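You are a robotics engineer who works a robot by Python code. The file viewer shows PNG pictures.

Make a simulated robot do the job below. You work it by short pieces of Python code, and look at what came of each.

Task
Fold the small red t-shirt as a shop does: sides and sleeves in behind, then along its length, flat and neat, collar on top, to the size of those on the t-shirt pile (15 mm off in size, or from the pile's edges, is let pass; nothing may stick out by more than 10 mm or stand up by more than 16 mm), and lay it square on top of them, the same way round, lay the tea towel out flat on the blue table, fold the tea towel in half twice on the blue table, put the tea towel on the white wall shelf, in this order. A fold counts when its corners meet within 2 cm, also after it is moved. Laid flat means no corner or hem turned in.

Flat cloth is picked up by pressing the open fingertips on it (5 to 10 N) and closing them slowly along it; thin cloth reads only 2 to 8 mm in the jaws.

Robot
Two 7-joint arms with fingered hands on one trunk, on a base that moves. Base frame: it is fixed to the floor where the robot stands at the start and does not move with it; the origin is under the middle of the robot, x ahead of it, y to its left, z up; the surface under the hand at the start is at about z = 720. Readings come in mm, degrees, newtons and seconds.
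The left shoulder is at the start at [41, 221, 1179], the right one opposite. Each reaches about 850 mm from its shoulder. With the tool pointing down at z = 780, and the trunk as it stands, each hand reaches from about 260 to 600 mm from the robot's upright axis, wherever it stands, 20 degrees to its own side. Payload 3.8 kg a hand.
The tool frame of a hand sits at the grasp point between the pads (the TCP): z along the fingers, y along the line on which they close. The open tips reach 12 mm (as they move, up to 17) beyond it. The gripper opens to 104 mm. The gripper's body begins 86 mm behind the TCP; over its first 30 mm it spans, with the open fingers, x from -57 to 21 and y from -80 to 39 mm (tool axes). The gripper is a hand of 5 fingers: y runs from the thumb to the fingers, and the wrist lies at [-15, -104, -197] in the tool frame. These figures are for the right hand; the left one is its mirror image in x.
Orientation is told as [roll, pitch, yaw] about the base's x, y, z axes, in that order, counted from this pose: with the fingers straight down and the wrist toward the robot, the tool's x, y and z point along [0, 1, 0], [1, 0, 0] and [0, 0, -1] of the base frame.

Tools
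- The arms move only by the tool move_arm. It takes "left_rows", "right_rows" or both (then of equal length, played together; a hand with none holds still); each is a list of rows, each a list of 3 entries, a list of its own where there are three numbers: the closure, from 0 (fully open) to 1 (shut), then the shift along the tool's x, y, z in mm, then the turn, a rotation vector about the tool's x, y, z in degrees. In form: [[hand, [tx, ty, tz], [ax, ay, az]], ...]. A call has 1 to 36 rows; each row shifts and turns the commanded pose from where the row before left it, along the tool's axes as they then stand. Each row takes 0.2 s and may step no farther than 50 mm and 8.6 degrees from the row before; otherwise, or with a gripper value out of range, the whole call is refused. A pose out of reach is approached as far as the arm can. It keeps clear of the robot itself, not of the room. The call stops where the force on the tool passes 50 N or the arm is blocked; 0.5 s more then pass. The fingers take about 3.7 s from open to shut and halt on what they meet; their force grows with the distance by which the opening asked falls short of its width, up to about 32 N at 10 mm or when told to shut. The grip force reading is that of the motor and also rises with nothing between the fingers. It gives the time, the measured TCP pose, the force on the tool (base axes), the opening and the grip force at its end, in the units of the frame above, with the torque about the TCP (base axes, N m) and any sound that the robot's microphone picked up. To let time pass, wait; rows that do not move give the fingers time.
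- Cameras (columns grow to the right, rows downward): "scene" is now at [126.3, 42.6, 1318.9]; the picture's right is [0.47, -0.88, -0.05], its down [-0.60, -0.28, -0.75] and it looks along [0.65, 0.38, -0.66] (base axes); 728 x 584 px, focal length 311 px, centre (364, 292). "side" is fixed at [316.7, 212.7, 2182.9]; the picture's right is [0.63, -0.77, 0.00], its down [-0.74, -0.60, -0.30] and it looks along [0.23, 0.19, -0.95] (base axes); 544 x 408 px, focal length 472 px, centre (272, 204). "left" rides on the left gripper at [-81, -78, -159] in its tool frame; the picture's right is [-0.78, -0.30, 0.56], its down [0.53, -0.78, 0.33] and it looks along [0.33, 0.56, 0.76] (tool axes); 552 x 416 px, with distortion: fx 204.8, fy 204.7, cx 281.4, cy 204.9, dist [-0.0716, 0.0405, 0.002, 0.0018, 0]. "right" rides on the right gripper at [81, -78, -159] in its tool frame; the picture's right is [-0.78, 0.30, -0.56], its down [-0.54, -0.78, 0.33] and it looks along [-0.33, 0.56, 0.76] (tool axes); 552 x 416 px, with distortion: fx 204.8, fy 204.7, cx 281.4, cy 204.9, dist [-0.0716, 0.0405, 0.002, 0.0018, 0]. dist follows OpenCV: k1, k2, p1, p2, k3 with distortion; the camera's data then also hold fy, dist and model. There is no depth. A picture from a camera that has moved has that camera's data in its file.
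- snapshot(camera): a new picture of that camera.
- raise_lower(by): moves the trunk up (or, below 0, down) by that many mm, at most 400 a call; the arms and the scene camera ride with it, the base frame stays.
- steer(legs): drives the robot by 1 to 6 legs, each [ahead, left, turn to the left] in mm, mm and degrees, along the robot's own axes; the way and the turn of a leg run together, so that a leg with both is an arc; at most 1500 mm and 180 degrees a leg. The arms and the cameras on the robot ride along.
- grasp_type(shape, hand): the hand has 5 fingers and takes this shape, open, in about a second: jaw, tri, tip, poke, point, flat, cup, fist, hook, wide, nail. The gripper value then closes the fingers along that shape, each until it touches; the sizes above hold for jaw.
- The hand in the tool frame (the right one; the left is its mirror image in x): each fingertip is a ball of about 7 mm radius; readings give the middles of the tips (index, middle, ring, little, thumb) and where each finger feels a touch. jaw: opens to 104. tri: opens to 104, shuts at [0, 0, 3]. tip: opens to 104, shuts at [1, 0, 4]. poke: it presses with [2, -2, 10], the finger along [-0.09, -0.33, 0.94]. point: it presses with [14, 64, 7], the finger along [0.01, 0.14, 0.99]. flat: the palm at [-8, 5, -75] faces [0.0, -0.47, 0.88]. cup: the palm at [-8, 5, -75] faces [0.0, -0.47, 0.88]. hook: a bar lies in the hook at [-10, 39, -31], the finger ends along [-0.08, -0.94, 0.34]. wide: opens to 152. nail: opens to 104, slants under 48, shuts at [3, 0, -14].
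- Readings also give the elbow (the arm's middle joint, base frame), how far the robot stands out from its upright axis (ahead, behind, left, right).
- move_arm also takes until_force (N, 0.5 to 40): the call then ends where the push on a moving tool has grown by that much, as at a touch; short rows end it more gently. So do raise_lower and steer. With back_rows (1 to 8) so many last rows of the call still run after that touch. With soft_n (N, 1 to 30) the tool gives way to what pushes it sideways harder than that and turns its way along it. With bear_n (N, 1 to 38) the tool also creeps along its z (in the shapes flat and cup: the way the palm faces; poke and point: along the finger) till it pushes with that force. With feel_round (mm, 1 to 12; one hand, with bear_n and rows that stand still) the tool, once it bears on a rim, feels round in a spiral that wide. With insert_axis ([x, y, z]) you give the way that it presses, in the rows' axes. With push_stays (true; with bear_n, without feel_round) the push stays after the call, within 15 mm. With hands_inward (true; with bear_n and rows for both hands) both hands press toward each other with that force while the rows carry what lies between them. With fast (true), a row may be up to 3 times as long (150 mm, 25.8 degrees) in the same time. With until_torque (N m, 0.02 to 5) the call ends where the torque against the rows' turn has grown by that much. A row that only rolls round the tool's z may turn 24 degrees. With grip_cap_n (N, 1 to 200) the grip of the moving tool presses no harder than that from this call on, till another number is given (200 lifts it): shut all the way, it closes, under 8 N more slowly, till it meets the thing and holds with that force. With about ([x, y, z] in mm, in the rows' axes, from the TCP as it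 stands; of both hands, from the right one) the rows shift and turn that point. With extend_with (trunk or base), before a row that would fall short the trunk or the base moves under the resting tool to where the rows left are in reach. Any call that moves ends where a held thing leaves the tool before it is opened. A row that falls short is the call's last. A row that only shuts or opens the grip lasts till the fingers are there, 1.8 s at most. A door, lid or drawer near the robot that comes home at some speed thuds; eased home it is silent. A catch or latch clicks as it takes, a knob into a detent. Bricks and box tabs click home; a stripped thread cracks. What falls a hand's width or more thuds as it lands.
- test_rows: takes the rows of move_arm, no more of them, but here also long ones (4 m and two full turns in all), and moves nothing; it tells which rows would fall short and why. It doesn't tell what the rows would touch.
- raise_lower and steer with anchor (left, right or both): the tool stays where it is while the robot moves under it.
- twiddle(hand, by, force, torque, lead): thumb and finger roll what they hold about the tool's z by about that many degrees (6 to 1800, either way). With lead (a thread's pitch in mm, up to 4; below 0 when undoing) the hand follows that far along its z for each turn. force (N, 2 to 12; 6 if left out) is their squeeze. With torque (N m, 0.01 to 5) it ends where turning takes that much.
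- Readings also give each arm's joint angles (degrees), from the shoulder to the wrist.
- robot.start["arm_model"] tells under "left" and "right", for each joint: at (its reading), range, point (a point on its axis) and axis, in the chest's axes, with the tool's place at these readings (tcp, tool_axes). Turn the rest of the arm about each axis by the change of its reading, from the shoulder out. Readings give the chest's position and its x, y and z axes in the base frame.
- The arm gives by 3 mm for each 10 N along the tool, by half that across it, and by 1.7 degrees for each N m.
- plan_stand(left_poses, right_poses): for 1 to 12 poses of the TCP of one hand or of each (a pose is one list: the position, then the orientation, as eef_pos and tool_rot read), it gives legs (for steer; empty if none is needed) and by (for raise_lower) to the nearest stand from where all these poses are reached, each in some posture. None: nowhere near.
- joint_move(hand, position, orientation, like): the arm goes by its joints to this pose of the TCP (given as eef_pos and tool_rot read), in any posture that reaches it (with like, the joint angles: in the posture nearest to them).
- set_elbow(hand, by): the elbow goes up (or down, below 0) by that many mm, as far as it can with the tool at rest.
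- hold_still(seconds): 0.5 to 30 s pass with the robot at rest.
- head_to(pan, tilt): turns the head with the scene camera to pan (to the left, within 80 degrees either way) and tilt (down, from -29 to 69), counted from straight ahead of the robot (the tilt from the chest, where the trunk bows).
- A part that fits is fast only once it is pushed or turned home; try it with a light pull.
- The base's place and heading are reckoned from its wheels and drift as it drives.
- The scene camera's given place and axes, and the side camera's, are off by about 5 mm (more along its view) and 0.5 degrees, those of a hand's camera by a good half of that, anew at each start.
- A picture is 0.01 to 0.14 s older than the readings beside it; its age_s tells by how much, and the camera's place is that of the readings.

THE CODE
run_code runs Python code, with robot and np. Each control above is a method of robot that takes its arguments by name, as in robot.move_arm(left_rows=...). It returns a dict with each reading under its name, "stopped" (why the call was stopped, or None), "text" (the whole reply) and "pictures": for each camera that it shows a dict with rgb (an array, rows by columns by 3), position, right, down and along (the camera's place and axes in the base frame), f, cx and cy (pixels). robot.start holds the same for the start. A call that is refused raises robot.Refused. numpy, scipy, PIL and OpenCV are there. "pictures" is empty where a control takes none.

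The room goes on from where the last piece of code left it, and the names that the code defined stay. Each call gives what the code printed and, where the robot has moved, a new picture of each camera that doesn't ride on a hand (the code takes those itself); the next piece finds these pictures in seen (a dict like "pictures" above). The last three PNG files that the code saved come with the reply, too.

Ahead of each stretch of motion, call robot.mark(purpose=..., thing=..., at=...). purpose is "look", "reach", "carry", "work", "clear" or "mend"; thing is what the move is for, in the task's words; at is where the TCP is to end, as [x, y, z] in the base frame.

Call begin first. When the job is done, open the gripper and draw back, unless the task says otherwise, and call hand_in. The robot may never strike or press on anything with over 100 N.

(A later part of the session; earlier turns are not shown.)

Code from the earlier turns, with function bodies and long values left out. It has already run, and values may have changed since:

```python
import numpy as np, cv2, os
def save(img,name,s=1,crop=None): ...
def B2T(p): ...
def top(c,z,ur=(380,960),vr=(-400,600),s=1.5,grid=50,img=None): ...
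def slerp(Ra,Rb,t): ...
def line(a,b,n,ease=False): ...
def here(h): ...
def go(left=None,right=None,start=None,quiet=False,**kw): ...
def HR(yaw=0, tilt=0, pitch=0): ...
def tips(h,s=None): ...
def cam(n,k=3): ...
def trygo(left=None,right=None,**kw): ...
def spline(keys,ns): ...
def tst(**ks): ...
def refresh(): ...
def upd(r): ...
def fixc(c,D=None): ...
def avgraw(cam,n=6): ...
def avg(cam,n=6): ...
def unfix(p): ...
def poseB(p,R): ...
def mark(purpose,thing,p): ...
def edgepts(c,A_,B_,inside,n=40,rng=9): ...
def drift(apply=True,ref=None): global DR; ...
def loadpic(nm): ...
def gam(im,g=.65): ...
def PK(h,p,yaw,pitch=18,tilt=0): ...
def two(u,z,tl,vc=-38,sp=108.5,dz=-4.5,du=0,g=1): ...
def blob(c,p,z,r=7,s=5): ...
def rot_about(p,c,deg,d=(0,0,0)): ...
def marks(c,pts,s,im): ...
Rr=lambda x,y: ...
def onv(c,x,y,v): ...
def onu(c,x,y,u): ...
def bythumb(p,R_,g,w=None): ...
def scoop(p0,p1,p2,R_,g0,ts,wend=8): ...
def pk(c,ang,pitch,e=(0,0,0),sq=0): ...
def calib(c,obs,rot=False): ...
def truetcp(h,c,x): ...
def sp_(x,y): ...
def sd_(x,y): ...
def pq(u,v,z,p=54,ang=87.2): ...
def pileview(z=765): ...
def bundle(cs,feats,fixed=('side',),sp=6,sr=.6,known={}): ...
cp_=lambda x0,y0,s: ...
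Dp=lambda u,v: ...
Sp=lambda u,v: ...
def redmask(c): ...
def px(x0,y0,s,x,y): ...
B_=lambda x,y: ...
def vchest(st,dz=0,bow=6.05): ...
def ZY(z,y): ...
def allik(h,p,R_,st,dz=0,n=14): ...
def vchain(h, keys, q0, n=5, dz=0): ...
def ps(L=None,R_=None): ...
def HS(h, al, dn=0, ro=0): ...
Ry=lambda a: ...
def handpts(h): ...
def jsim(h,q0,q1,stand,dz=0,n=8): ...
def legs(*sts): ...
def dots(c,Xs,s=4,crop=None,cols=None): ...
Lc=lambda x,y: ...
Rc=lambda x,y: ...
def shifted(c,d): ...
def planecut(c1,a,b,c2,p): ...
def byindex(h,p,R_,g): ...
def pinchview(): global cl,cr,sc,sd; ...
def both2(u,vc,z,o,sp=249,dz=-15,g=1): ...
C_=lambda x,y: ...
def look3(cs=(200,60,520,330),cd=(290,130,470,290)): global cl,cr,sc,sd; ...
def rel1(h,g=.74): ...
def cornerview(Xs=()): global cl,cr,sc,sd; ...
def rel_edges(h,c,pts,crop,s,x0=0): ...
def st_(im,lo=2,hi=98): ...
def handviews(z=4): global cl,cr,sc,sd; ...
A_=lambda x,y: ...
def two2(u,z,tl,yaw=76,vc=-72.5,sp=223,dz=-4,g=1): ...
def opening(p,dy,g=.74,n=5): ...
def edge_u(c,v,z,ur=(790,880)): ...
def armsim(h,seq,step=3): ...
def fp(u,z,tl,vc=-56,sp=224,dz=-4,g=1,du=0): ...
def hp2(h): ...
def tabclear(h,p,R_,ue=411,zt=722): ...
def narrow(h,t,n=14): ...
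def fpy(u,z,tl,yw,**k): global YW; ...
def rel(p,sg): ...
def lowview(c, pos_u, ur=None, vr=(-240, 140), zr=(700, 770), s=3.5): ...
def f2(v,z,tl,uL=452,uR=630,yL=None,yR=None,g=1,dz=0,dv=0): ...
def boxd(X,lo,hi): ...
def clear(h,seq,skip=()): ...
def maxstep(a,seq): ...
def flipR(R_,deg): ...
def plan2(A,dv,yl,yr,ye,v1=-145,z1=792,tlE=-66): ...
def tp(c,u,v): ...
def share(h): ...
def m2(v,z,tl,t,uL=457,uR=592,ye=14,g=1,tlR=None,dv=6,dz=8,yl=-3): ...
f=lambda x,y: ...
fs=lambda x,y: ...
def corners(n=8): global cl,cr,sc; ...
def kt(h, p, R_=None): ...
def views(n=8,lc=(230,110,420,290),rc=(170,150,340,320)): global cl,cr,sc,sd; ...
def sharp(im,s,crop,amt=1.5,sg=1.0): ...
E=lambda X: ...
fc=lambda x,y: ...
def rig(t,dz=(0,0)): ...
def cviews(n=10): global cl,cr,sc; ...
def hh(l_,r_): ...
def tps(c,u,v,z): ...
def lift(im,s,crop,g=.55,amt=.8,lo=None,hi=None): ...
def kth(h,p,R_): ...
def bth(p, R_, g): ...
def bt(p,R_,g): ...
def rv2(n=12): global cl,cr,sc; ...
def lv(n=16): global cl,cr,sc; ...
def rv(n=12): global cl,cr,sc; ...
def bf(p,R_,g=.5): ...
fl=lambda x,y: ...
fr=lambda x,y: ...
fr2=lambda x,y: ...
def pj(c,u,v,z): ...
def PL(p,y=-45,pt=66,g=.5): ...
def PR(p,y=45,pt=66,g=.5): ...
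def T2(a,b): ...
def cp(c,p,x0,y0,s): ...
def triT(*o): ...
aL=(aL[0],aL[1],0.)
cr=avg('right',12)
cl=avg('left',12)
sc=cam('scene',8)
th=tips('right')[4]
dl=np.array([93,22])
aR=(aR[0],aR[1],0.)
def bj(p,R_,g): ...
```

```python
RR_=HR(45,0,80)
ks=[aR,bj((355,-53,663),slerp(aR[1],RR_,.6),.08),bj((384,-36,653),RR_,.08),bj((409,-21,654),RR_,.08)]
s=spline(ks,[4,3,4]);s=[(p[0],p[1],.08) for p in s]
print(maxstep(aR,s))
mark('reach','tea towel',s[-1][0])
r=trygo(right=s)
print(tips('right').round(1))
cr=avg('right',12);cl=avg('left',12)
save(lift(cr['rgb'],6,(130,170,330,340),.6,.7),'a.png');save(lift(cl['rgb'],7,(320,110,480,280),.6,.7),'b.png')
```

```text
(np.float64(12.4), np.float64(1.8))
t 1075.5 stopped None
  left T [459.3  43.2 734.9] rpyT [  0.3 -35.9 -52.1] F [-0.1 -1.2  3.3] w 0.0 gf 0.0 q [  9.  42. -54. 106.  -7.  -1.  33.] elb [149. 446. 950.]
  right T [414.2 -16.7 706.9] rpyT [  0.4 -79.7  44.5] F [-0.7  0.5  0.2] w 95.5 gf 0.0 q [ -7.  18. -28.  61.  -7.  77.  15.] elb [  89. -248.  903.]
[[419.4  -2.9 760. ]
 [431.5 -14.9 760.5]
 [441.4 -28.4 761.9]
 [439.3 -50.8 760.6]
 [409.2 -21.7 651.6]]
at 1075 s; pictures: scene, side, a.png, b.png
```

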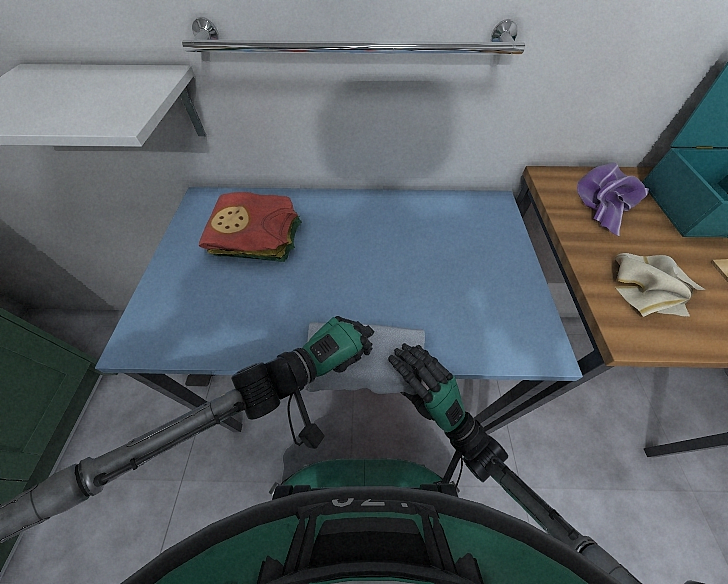

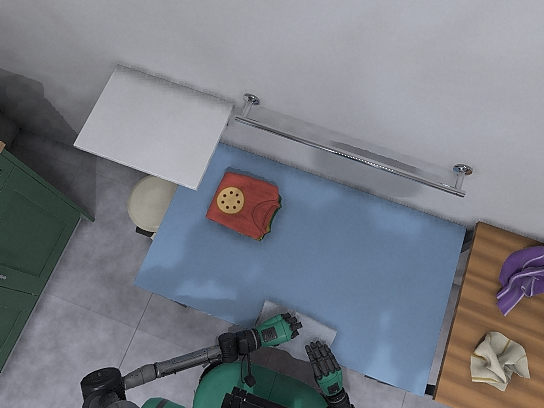

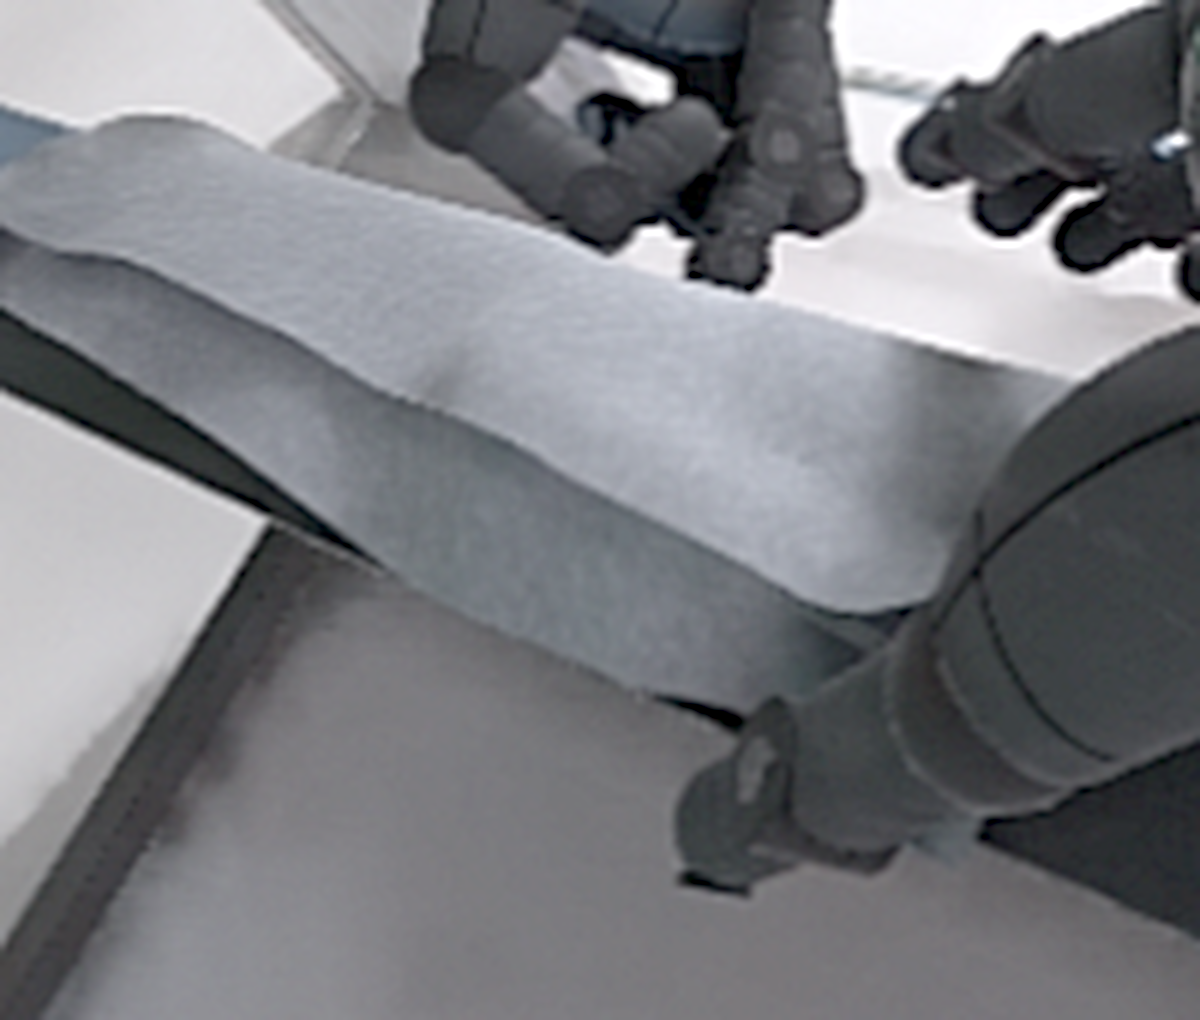

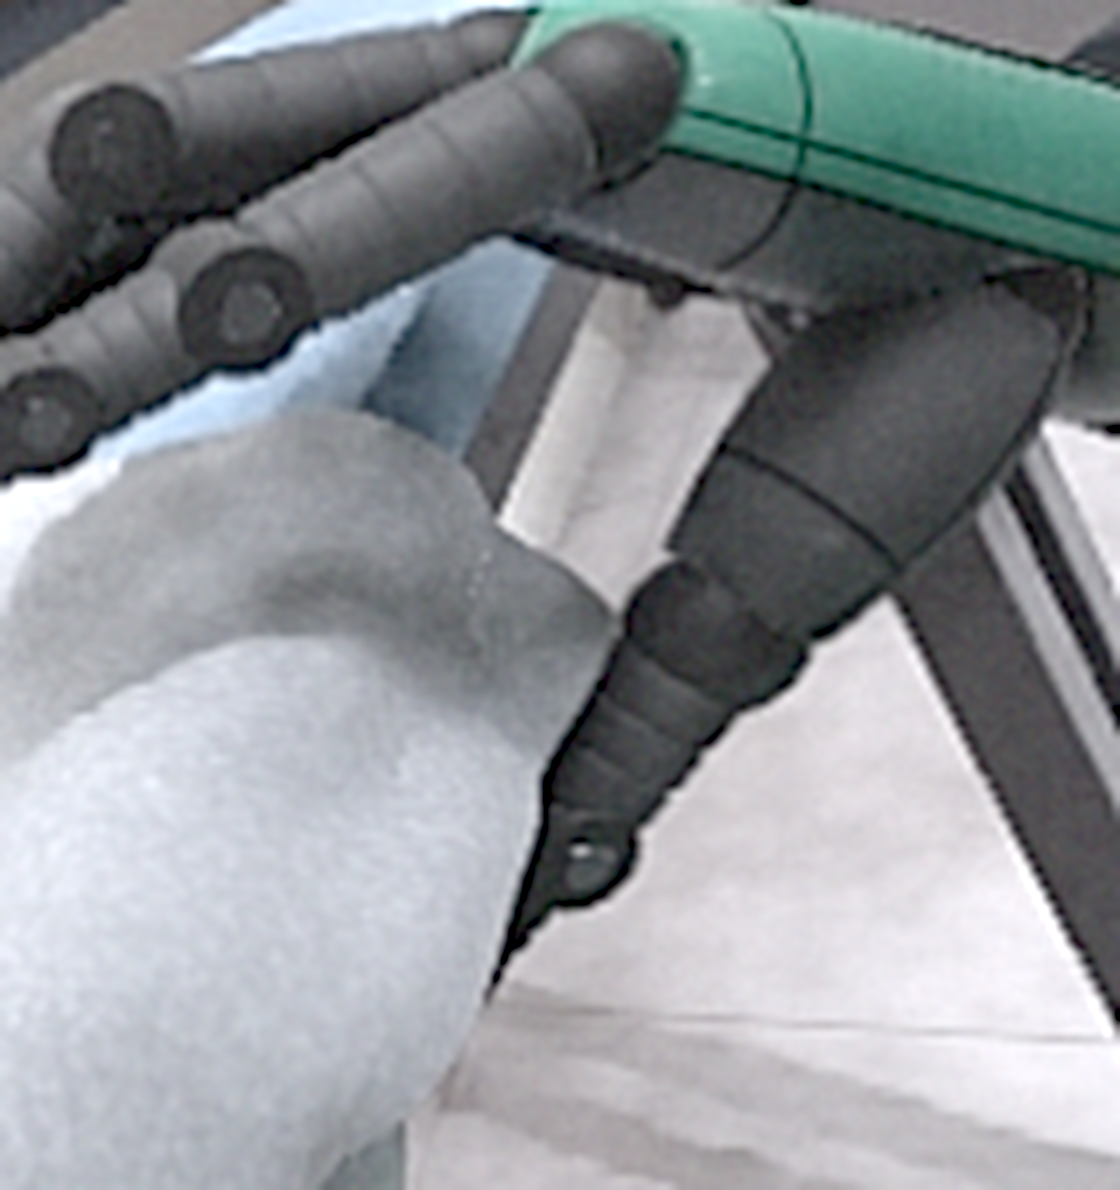

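```python
sc=cam('scene',4);cl=avg('left',3)
save(lift(top(sc,726,(330,560),(-120,190),3.8,10),1,(0,0,1178,874),.7,0),'c.png')
save(lift(cl['rgb'],4,(160,130,460,416),.7,.6),'b.png')
print(r['text'][:1500])
```

```text
time: 1075.5
left_eef_pos: [425.3, 198.8, 734.9]
left_tool_rot: [0.3, -35.9, -32.1]
left_force: [0.3, -1.2, 3.3]
left_still pressing with: 4
left_moment: [0.08, 0.17, 0.02]
left_grip_width: 0.0
left_grip_force: 0.0
left_shape: poke
left_fingertips: [[-4.5, -7.1, 0.1], [8.9, -4.4, -46.5], [25.5, -7.2, -55.6], [36.9, -8.2, -60.6], [-5.4, -3.1, -41.3]]
left_joint angles: [8.6, 41.5, -54.0, 106.3, -6.8, -1.2, 33.1]
left_elbow: [-4.0, 470.9, 950.0]
right_eef_pos: [403.4, 127.1, 706.9]
right_tool_rot: [0.4, -79.7, 64.5]
right_force: [-0.8, 0.3, 0.2]
right_moment: [-0.02, 0.04, -0.14]
right_grip_width: 95.5
right_grip_force: 0.0
right_shape: jaw
right_fingertips: [[6.2, 54.6, 3.7], [-10.9, 55.2, 3.7], [-27.4, 56.1, 1.0], [-41.8, 51.8, -15.8], [-0.1, -55.7, 2.9]]
right_joint angles: [-7.1, 17.7, -28.5, 61.3, -7.0, 77.3, 15.0]
right_elbow: [176.9, -201.2, 903.0]
right joints allow a turn about the tool's z of: [10.0, -180.0]
trunk travel left (down, up): [-259.0, 197.0]
robot x, y, heading: [72.5, 73.5, 20.5]
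stands out: [410.0, 380.0, 480.0, 370.0]
chest position: [71.8, 75.7, 1187.3]
chest axes: [[0.9313, 0.3494, -0.1029], [-0.3513, 0.9363, -0.0001], [0.0963, 0.0362, 0.9947]]
head pan, tilt: [-0.1, 49.9]
stops so far: 1
at 1075 s; pictures: c.png, b.png
```

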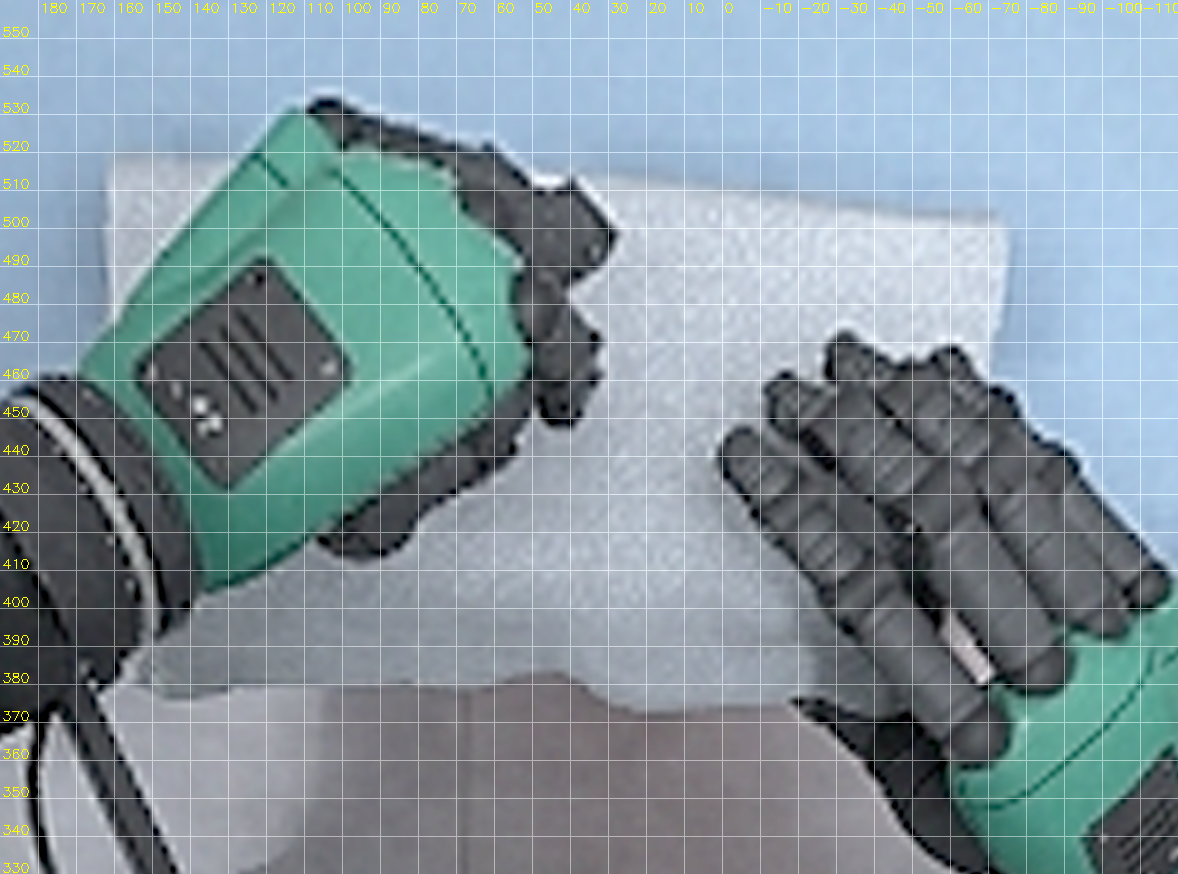

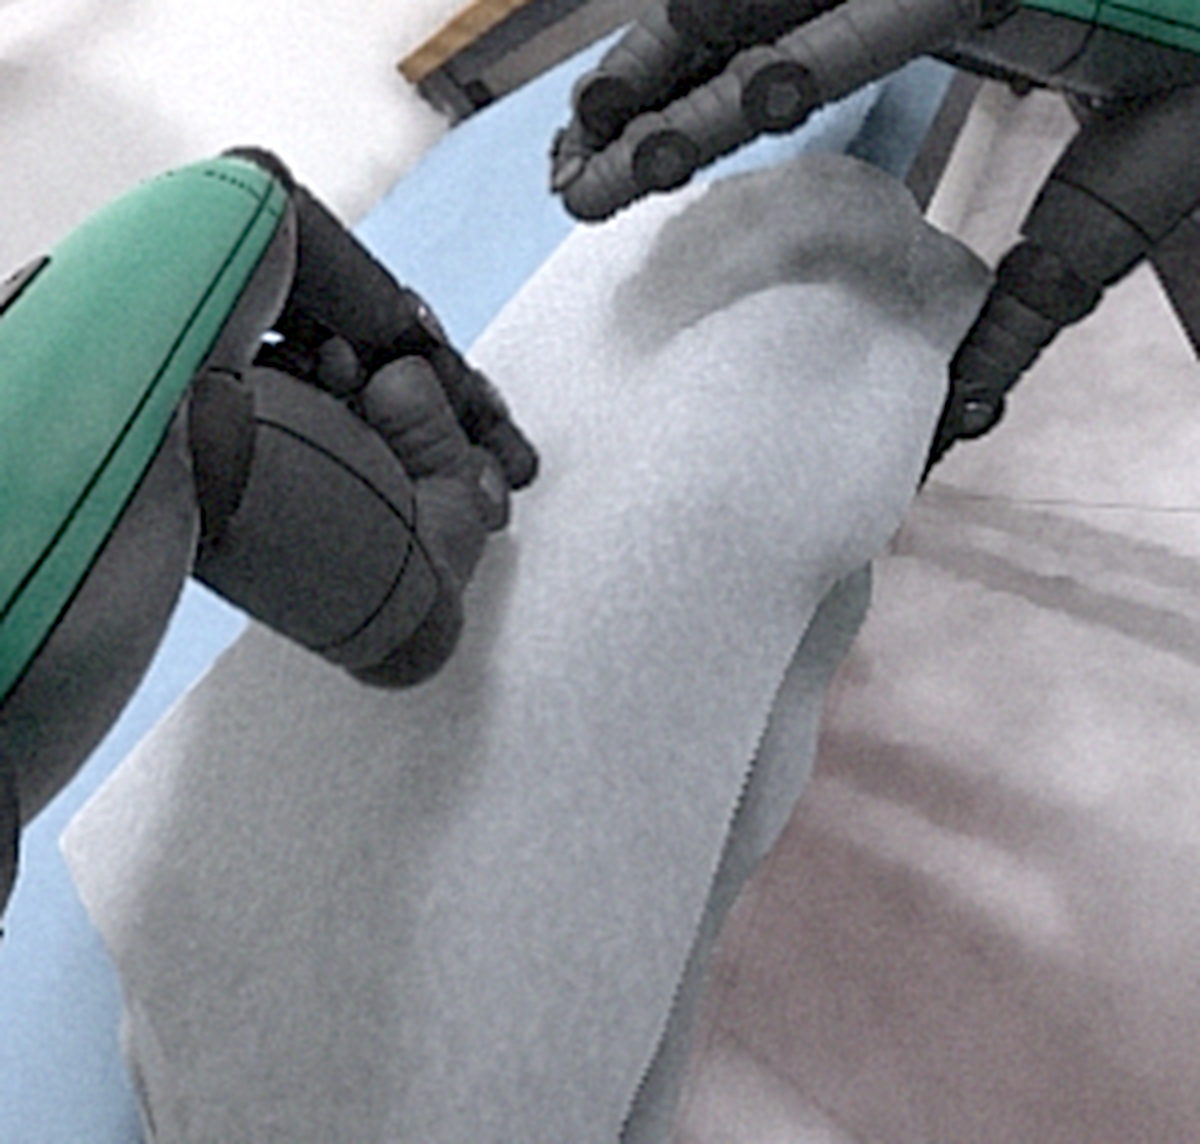

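```python
aL=here('left');aL=(aL[0],aL[1],0.);aR=here('right');aR=(aR[0],aR[1],.08)
kL=(aL[0]+[14,-3,-.3],aL[1],0.);kR=(aR[0]+[-3,-1,-6],aR[1],.08)
mark('mend','tea towel',kL[0])
r=trygo(left=line(aL,kL,6,True),right=line(aR,kR,3,True)+[kR]*3)
print(tips('left')[0].round(1),tips('right')[4].round(1))
def sv():
    global cr,cl,sc
    cr=avg('right',8);cl=avg('left',8);sc=cam('scene',5)
    save(lift(cr['rgb'],6,(130,170,330,340),.6,.7),'a.png');save(lift(cl['rgb'],7,(320,110,480,280),.6,.7),'b.png')
    save(lift(top(sc,726,(330,560),(-120,190),3.8,10),1,(0,0,1178,874),.7,0),'c.png')
sv()
```

```text
t 1077.2 stopped None
  left T [473.   39.6 735.3] rpyT [  0.3 -36.1 -52.1] F [ 0.7 -2.4  4.6] w 0.0 gf 0.1 q [ 12.  41. -56. 104.  -6.  -1.  34.] elb [163. 442. 949.]
  right T [410.9 -18.2 701.1] rpyT [  0.3 -79.7  44.5] F [-0.2  0.9  0.5] w 95.5 gf 0.1 q [ -7.  17. -29.  59.  -7.  79.  15.] elb [  91. -245.  902.]
[468.7  40.9 731.2] [405.9 -23.2 645.8]
at 1077 s; pictures: scene, side, a.png, b.png, c.png
```

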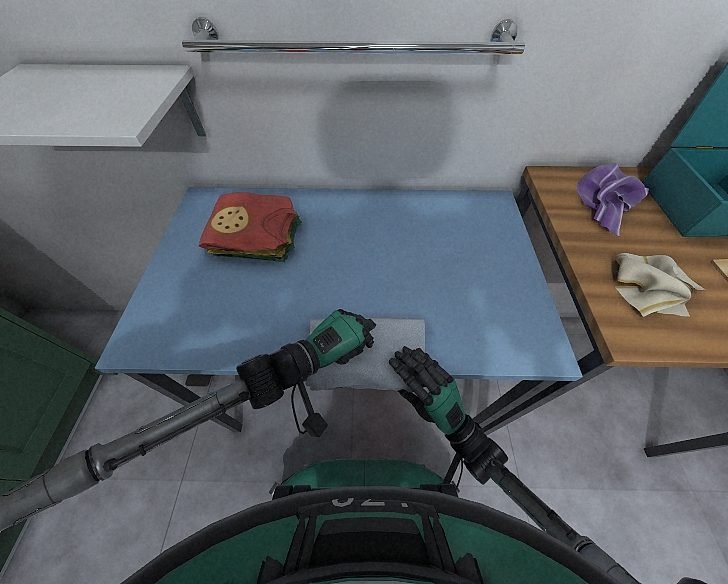

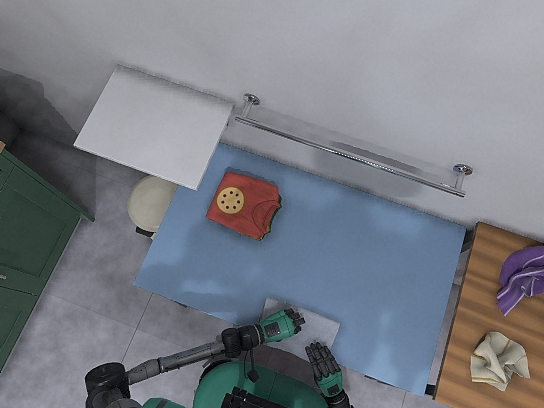

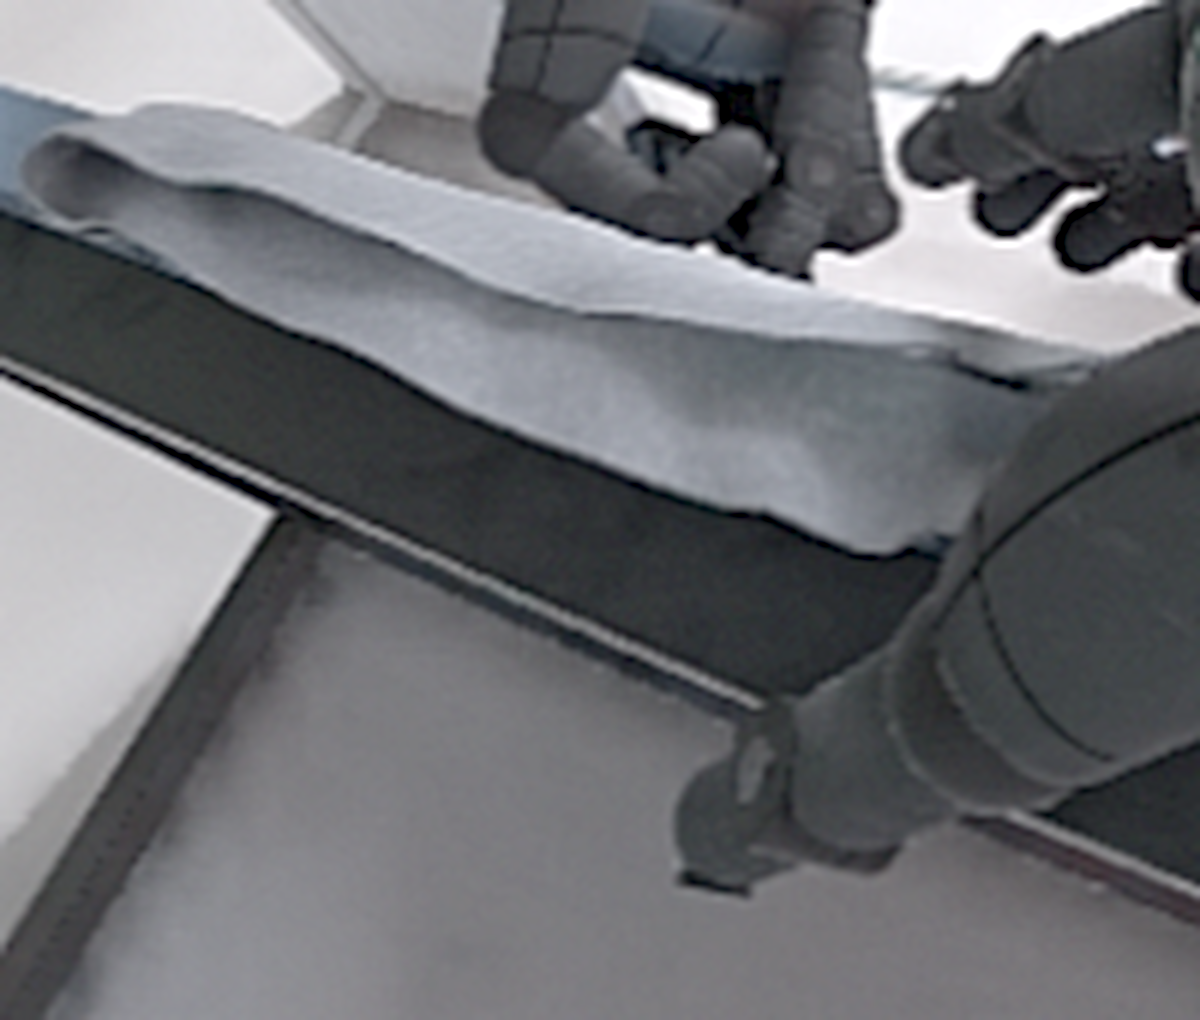

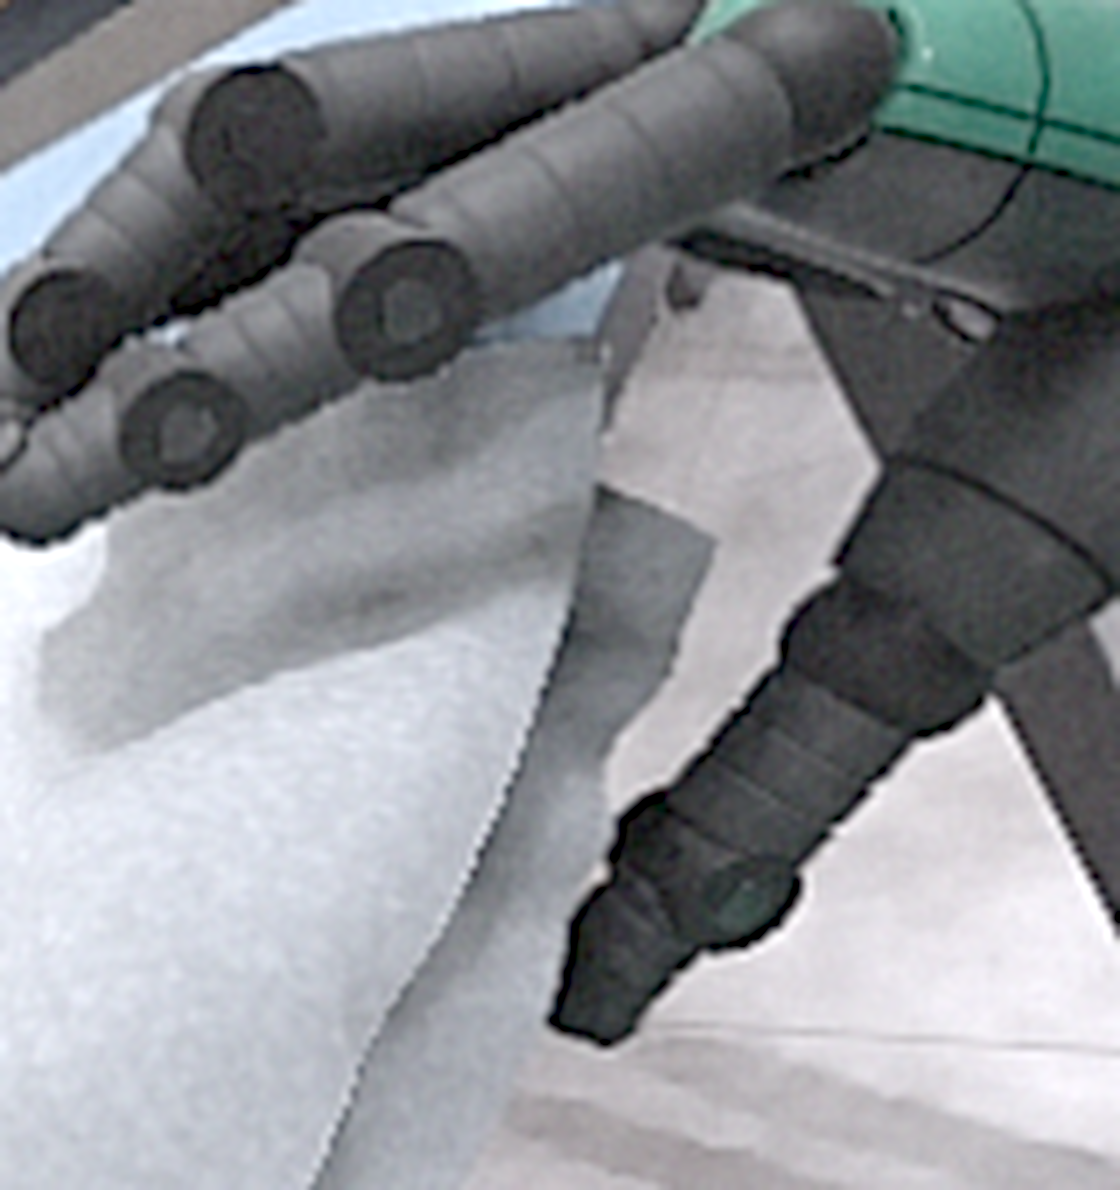

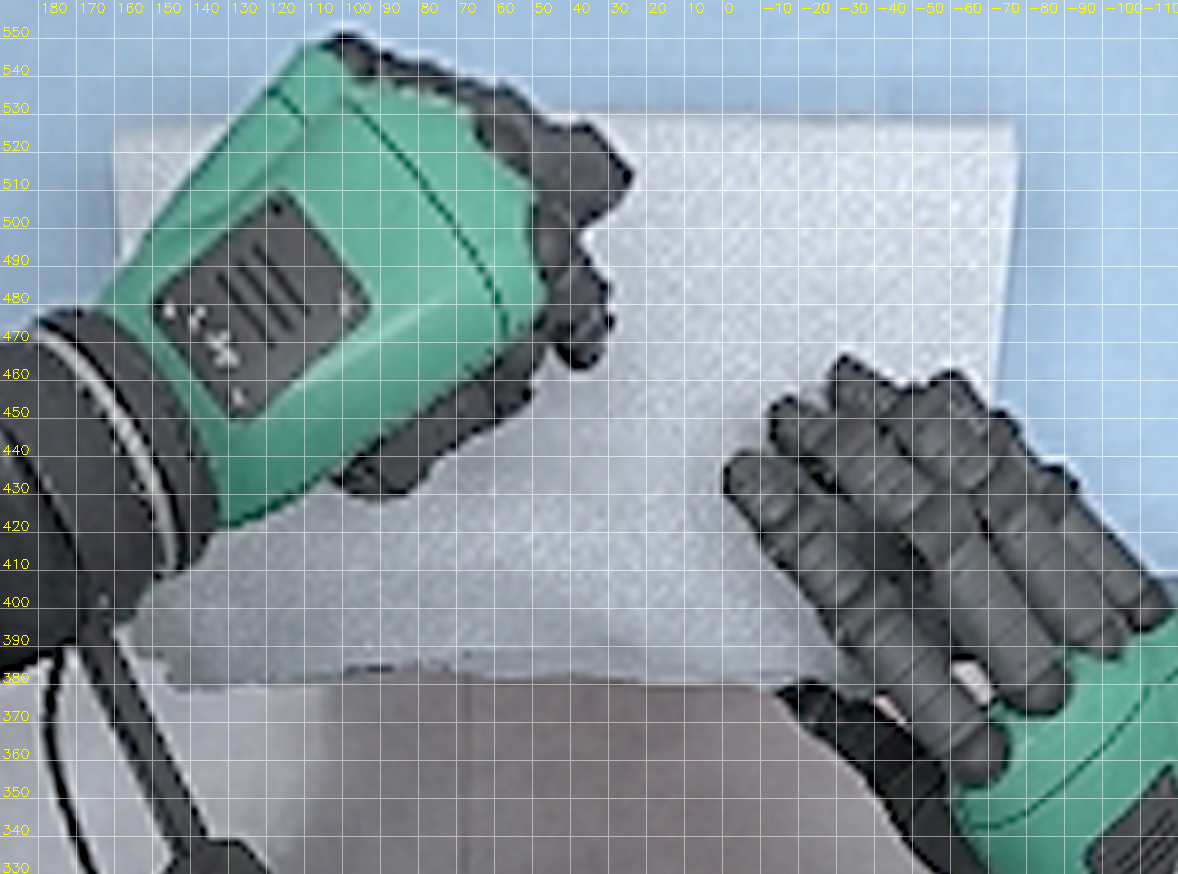

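```python
aR=here('right');aR=(aR[0],aR[1],.08)
def bj(p,R_,g):
    w=np.interp(g,[0,.08,.15,.72,.78,1],[99,95.5,88,29,23,0]);return (np.array(p,float)-R_@np.array([0,-(7.5+w/2),2.8]),R_,g)
path=[(407,-24,654),(408,-25,663),(407,-26,671),(404,-26,678),(400,-27,684),(395,-27,689),(391,-28,694),(388,-28,700),(387,-29,705)]
s=[bj(p,RR_,.08) for p in path]
mark('reach','tea towel',s[-1][0])
r=trygo(right=s)
print(tips('right')[4].round(1),tips('left')[0].round(1))
sv()
```

```text
t 1079.5 stopped None
  left T [473.5  39.  735.3] rpyT [  0.3 -36.1 -52.1] F [ 0.7 -1.3  5.4] w 0.0 gf 0.1 q [ 12.  41. -56. 104.  -6.  -1.  34.] elb [163. 442. 949.]
  right T [392.7 -24.2 760.3] rpyT [ -0.2 -80.3  45.2] F [-0.5  0.8  0. ] w 95.5 gf 0.0 q [-18.  24. -26.  82.  -5.  70.  15.] elb [  43. -282.  925.]
[388.2 -28.9 704.9] [468.6  40.8 730.7]
at 1080 s; pictures: scene, side, a.png, b.png, c.png
```

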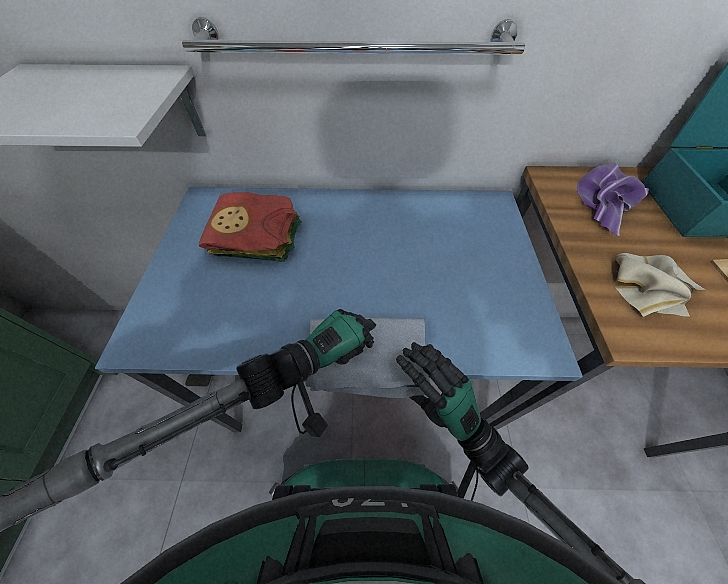

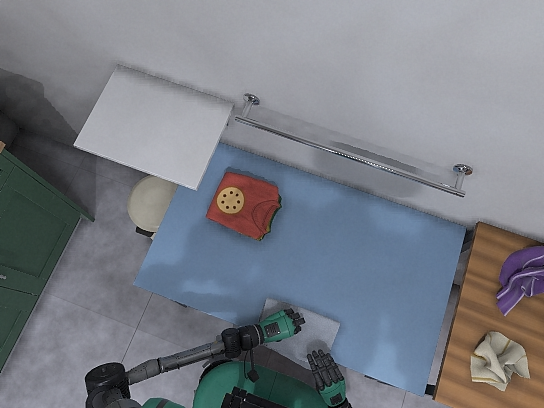

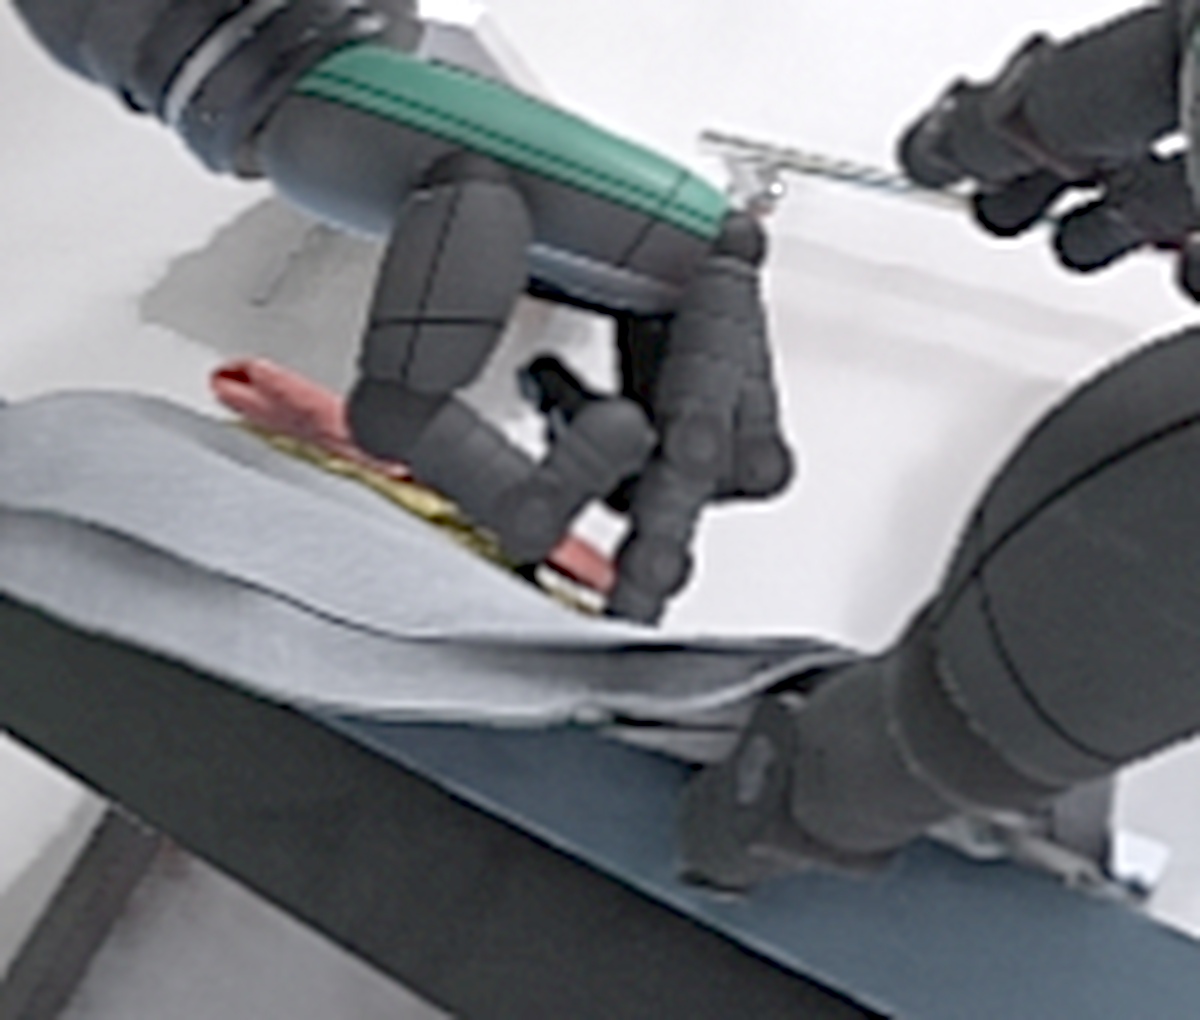

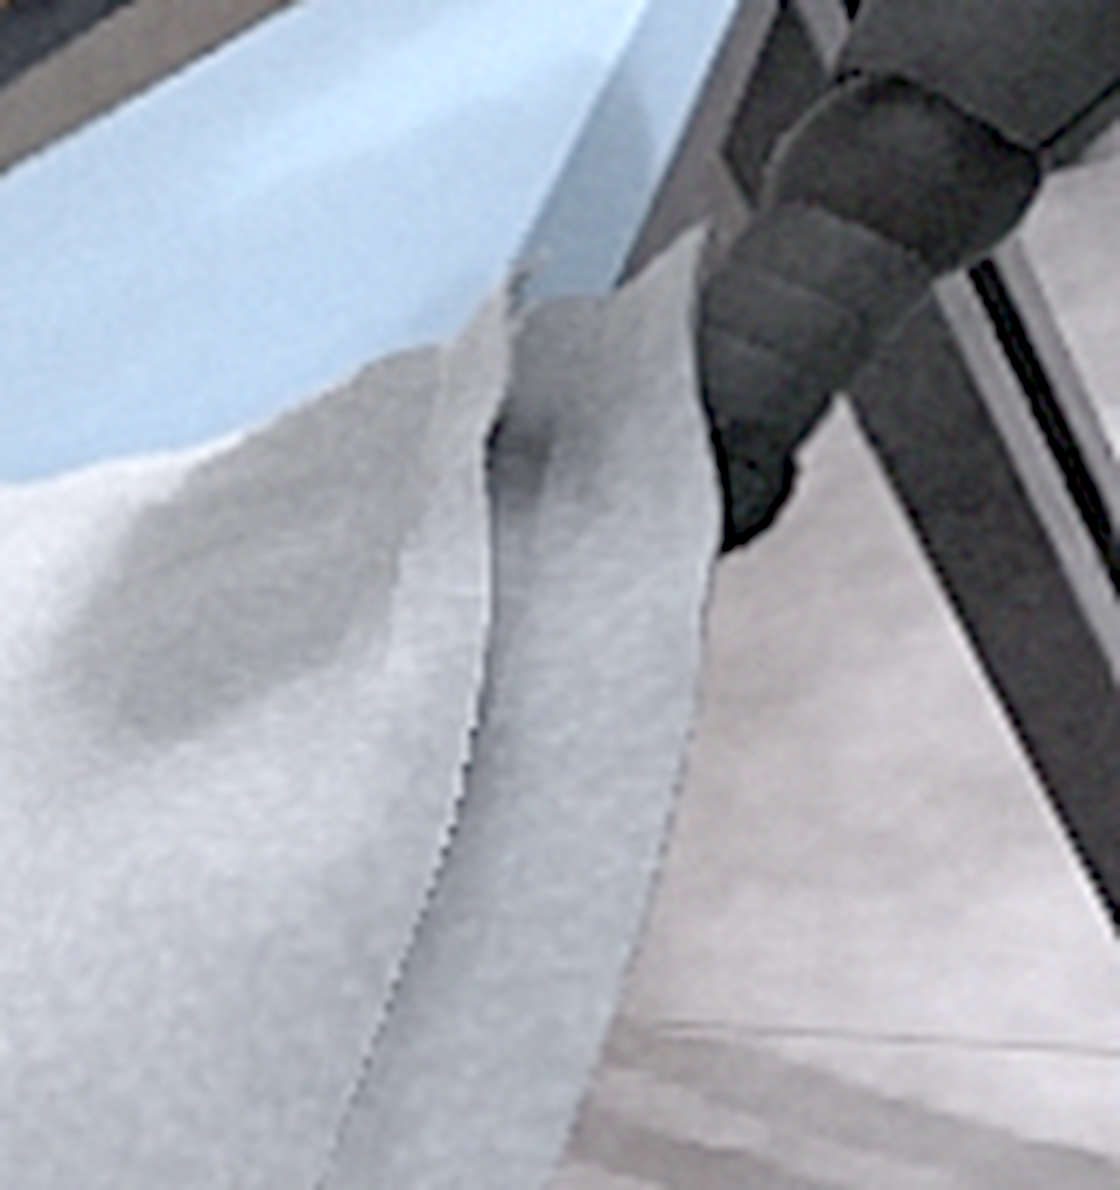

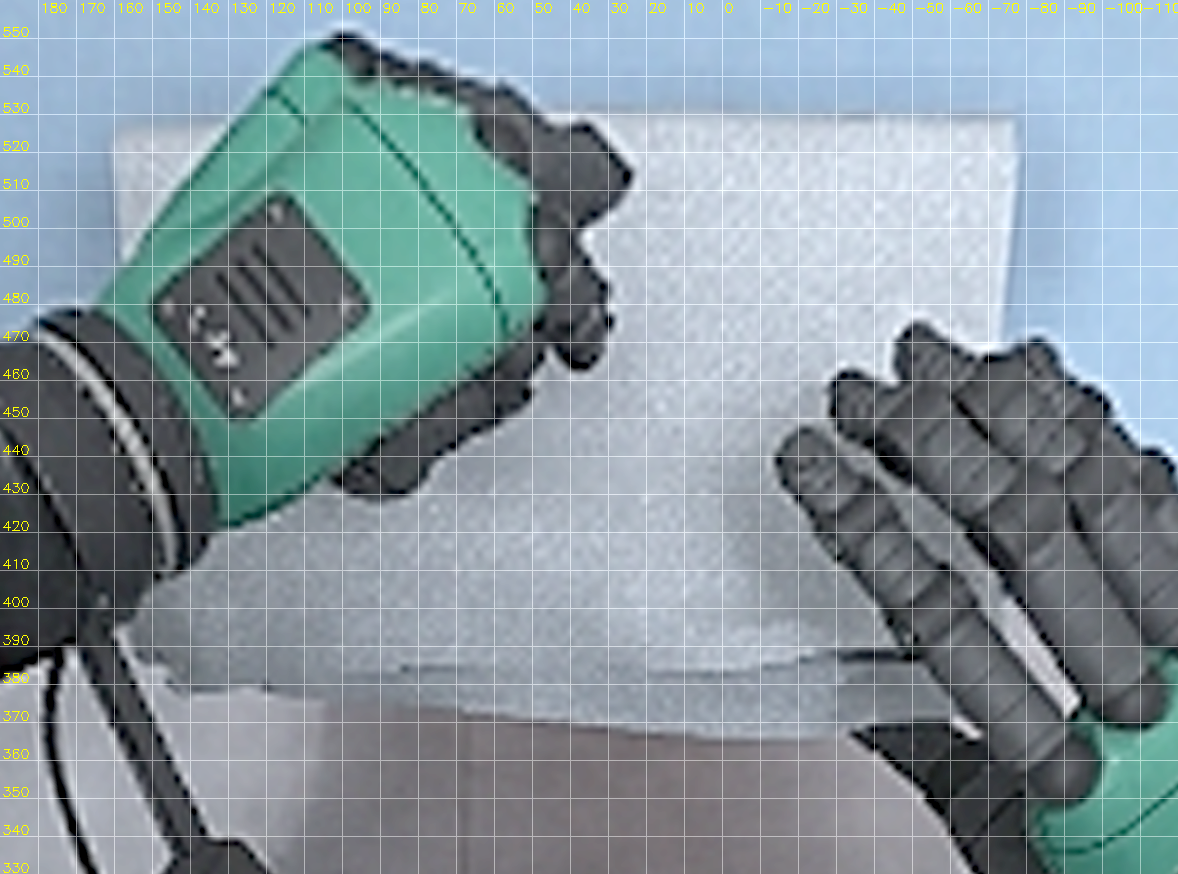

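```python
cr=avg('right',30)
save(lift(cr['rgb'],11,(225,260,335,335),.55,.8),'a.png')
print(B2T(cr['position']).round(0))
for p in ((405,-50,716),(405,-70,716),(405,-60,716),(388,-55,712),(388,-70,712),(375,-55,715),(365,-65,720),(385,-72,730),(388,-29,705)):
    print(p,cp(cr,p,225,260,11))
```

```text
[215. -89. 710.]
(405, -50, 716) (684, 464)
(405, -70, 716) (926, 570)
(405, -60, 716) (803, 516)
(388, -55, 712) (686, 521)
(388, -70, 712) (886, 610)
(375, -55, 715) (669, 456)
(365, -65, 720) (818, 421)
(385, -72, 730) (997, 356)
(388, -29, 705) (328, 471)
at 1080 s; pictures: a.png
```

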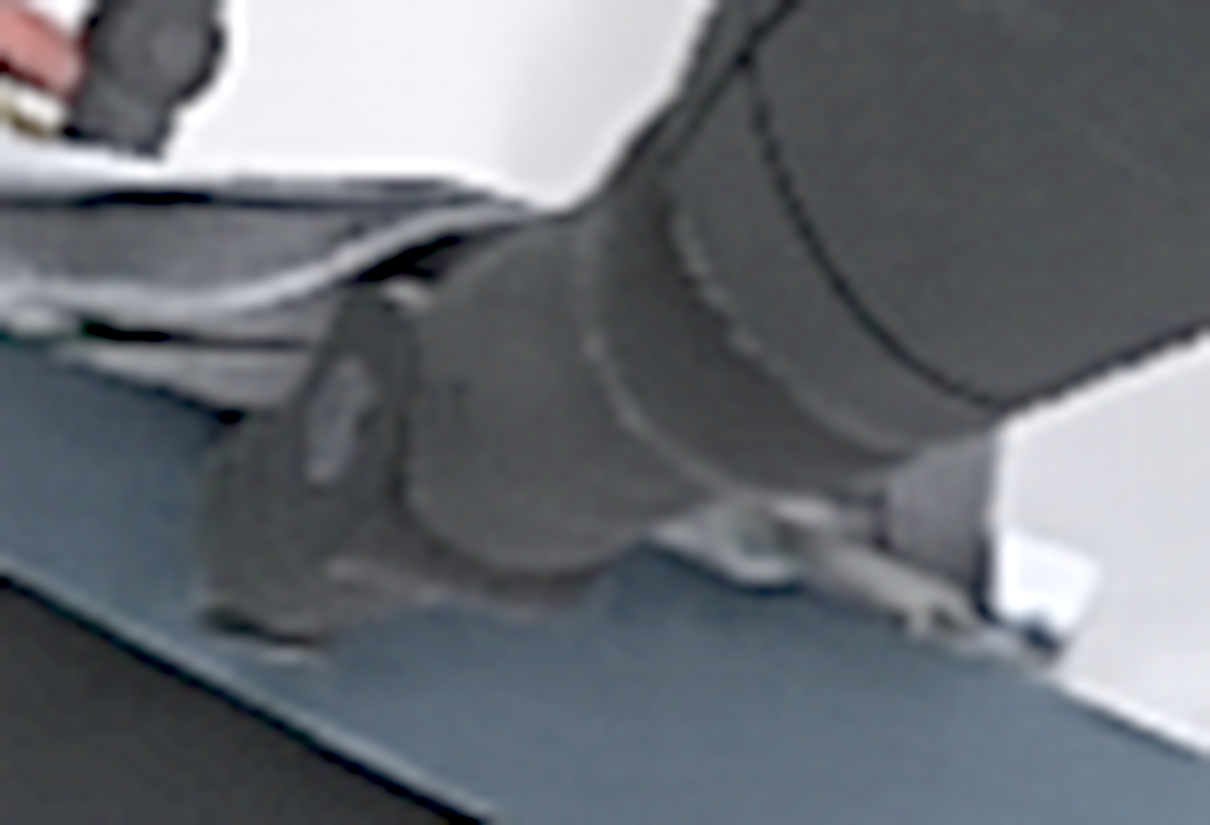

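```python
aL=here('left');aL=(aL[0],aL[1],0.);aR=here('right');aR=(aR[0],aR[1],.08)
Rb=HR(12,0,22)
def bj(p,R_,g):
    w=np.interp(g,[0,.08,.15,.72,.78,1],[99,95.5,88,29,23,0]);return (np.array(p,float)-R_@np.array([0,-(7.5+w/2),2.8]),R_,g)
s1=[bj(p,RR_,.08) for p in [(390,-29,698),(393,-29,690),(392,-31,682),(384,-37,676),(370,-46,678)]]
N=14;s2=[]
K=np.array([(370,-46,678),(356,-53,690),(353,-57,715),(366,-58,742),(390,-58,752)],float)
from scipy.interpolate import CubicSpline
cs=CubicSpline([0,.18,.42,.72,1],K,bc_type='natural')
for i in range(1,N+1):
    t=i/N;e=t*t*(3-2*t);s2.append(bj(cs(t),slerp(RR_,Rb,.5*t+.5*e),round(.08+.78*t,3)))
sR=s1+s2+[s2[-1]]*2
kL=(aL[0]+[9,0,0],aL[1],0.);sL=line(aL,kL,5,True);sL+= [kL]*(len(sR)-5)
print(maxstep(aR,sR))
for p in sR[4::2]:
    w=np.interp(p[2],[0,.08,.15,.72,.78,1],[99,95.5,88,29,23,0]);print([(p[0]+p[1]@np.array(q)).round(0) for q in ([0,-(7.5+w/2),3],[6,7+w/2,3],[-27,8+w/2,0])])
mark('mend','tea towel',sR[-1][0])
r=trygo(left=sL,right=sR)
print(tips('right').round(1),tips('left')[0].round(1))
def sv(ra=(190,190,330,320),la=(350,120,470,240)):
    global cr,cl,sc
    cr=avg('right',10);cl=avg('left',10);sc=cam('scene',6)
    save(lift(cr['rgb'],8,ra,.65,.7),'a.png');save(lift(cl['rgb'],9,la,.65,.7),'b.png')
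    save(lift(top(sc,726,(360,560),(-110,60),5.5,10),1,(0,0,935,1100),.7,0),'c.png')
sv()
```

```text
(np.float64(16.8), np.float64(5.9))
[array([370., -46., 678.]), array([379., -28., 786.]), array([401., -53., 788.])]
[array([358., -52., 687.]), array([376., -31., 782.]), array([396., -58., 783.])]
[array([353., -55., 700.]), array([380., -33., 780.]), array([398., -60., 780.])]
[array([353., -57., 716.]), array([388., -34., 779.]), array([404., -63., 779.])]
[array([358., -58., 730.]), array([397., -36., 776.]), array([410., -67., 777.])]
[array([366., -58., 741.]), array([404., -40., 772.]), array([414., -71., 774.])]
[array([377., -58., 748.]), array([410., -43., 767.]), array([418., -75., 769.])]
[array([390., -58., 752.]), array([415., -46., 763.]), array([422., -79., 766.])]
[array([390., -58., 752.]), array([415., -46., 763.]), array([422., -79., 766.])]
t 1084.3 stopped None
  left T [482.   38.7 735.4] rpyT [  0.3 -36.1 -52.1] F [ 1.4 -2.5  5.1] w 0.0 gf 0.0 q [ 14.  40. -57. 103.  -5.  -1.  34.] elb [171. 440. 950.]
  right T [401.8 -55.5 759.5] rpyT [ -0.  -21.7  11.8] F [-0.4  0.3  0.5] w 14.0 gf 0.1 q [-43.   3. -14. 132. -11. -25.   3.] elb [ -75. -184.  971.]
[[415.6 -46.7 760.7]
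 [419.  -64.  760.8]
 [421.5 -79.6 763.7]
 [422.8 -95.3 776.9]
 [387.9 -57.8 751.7]] [475.6  41.1 731.6]
at 1084 s; pictures: scene, side, a.png, b.png, c.png
```

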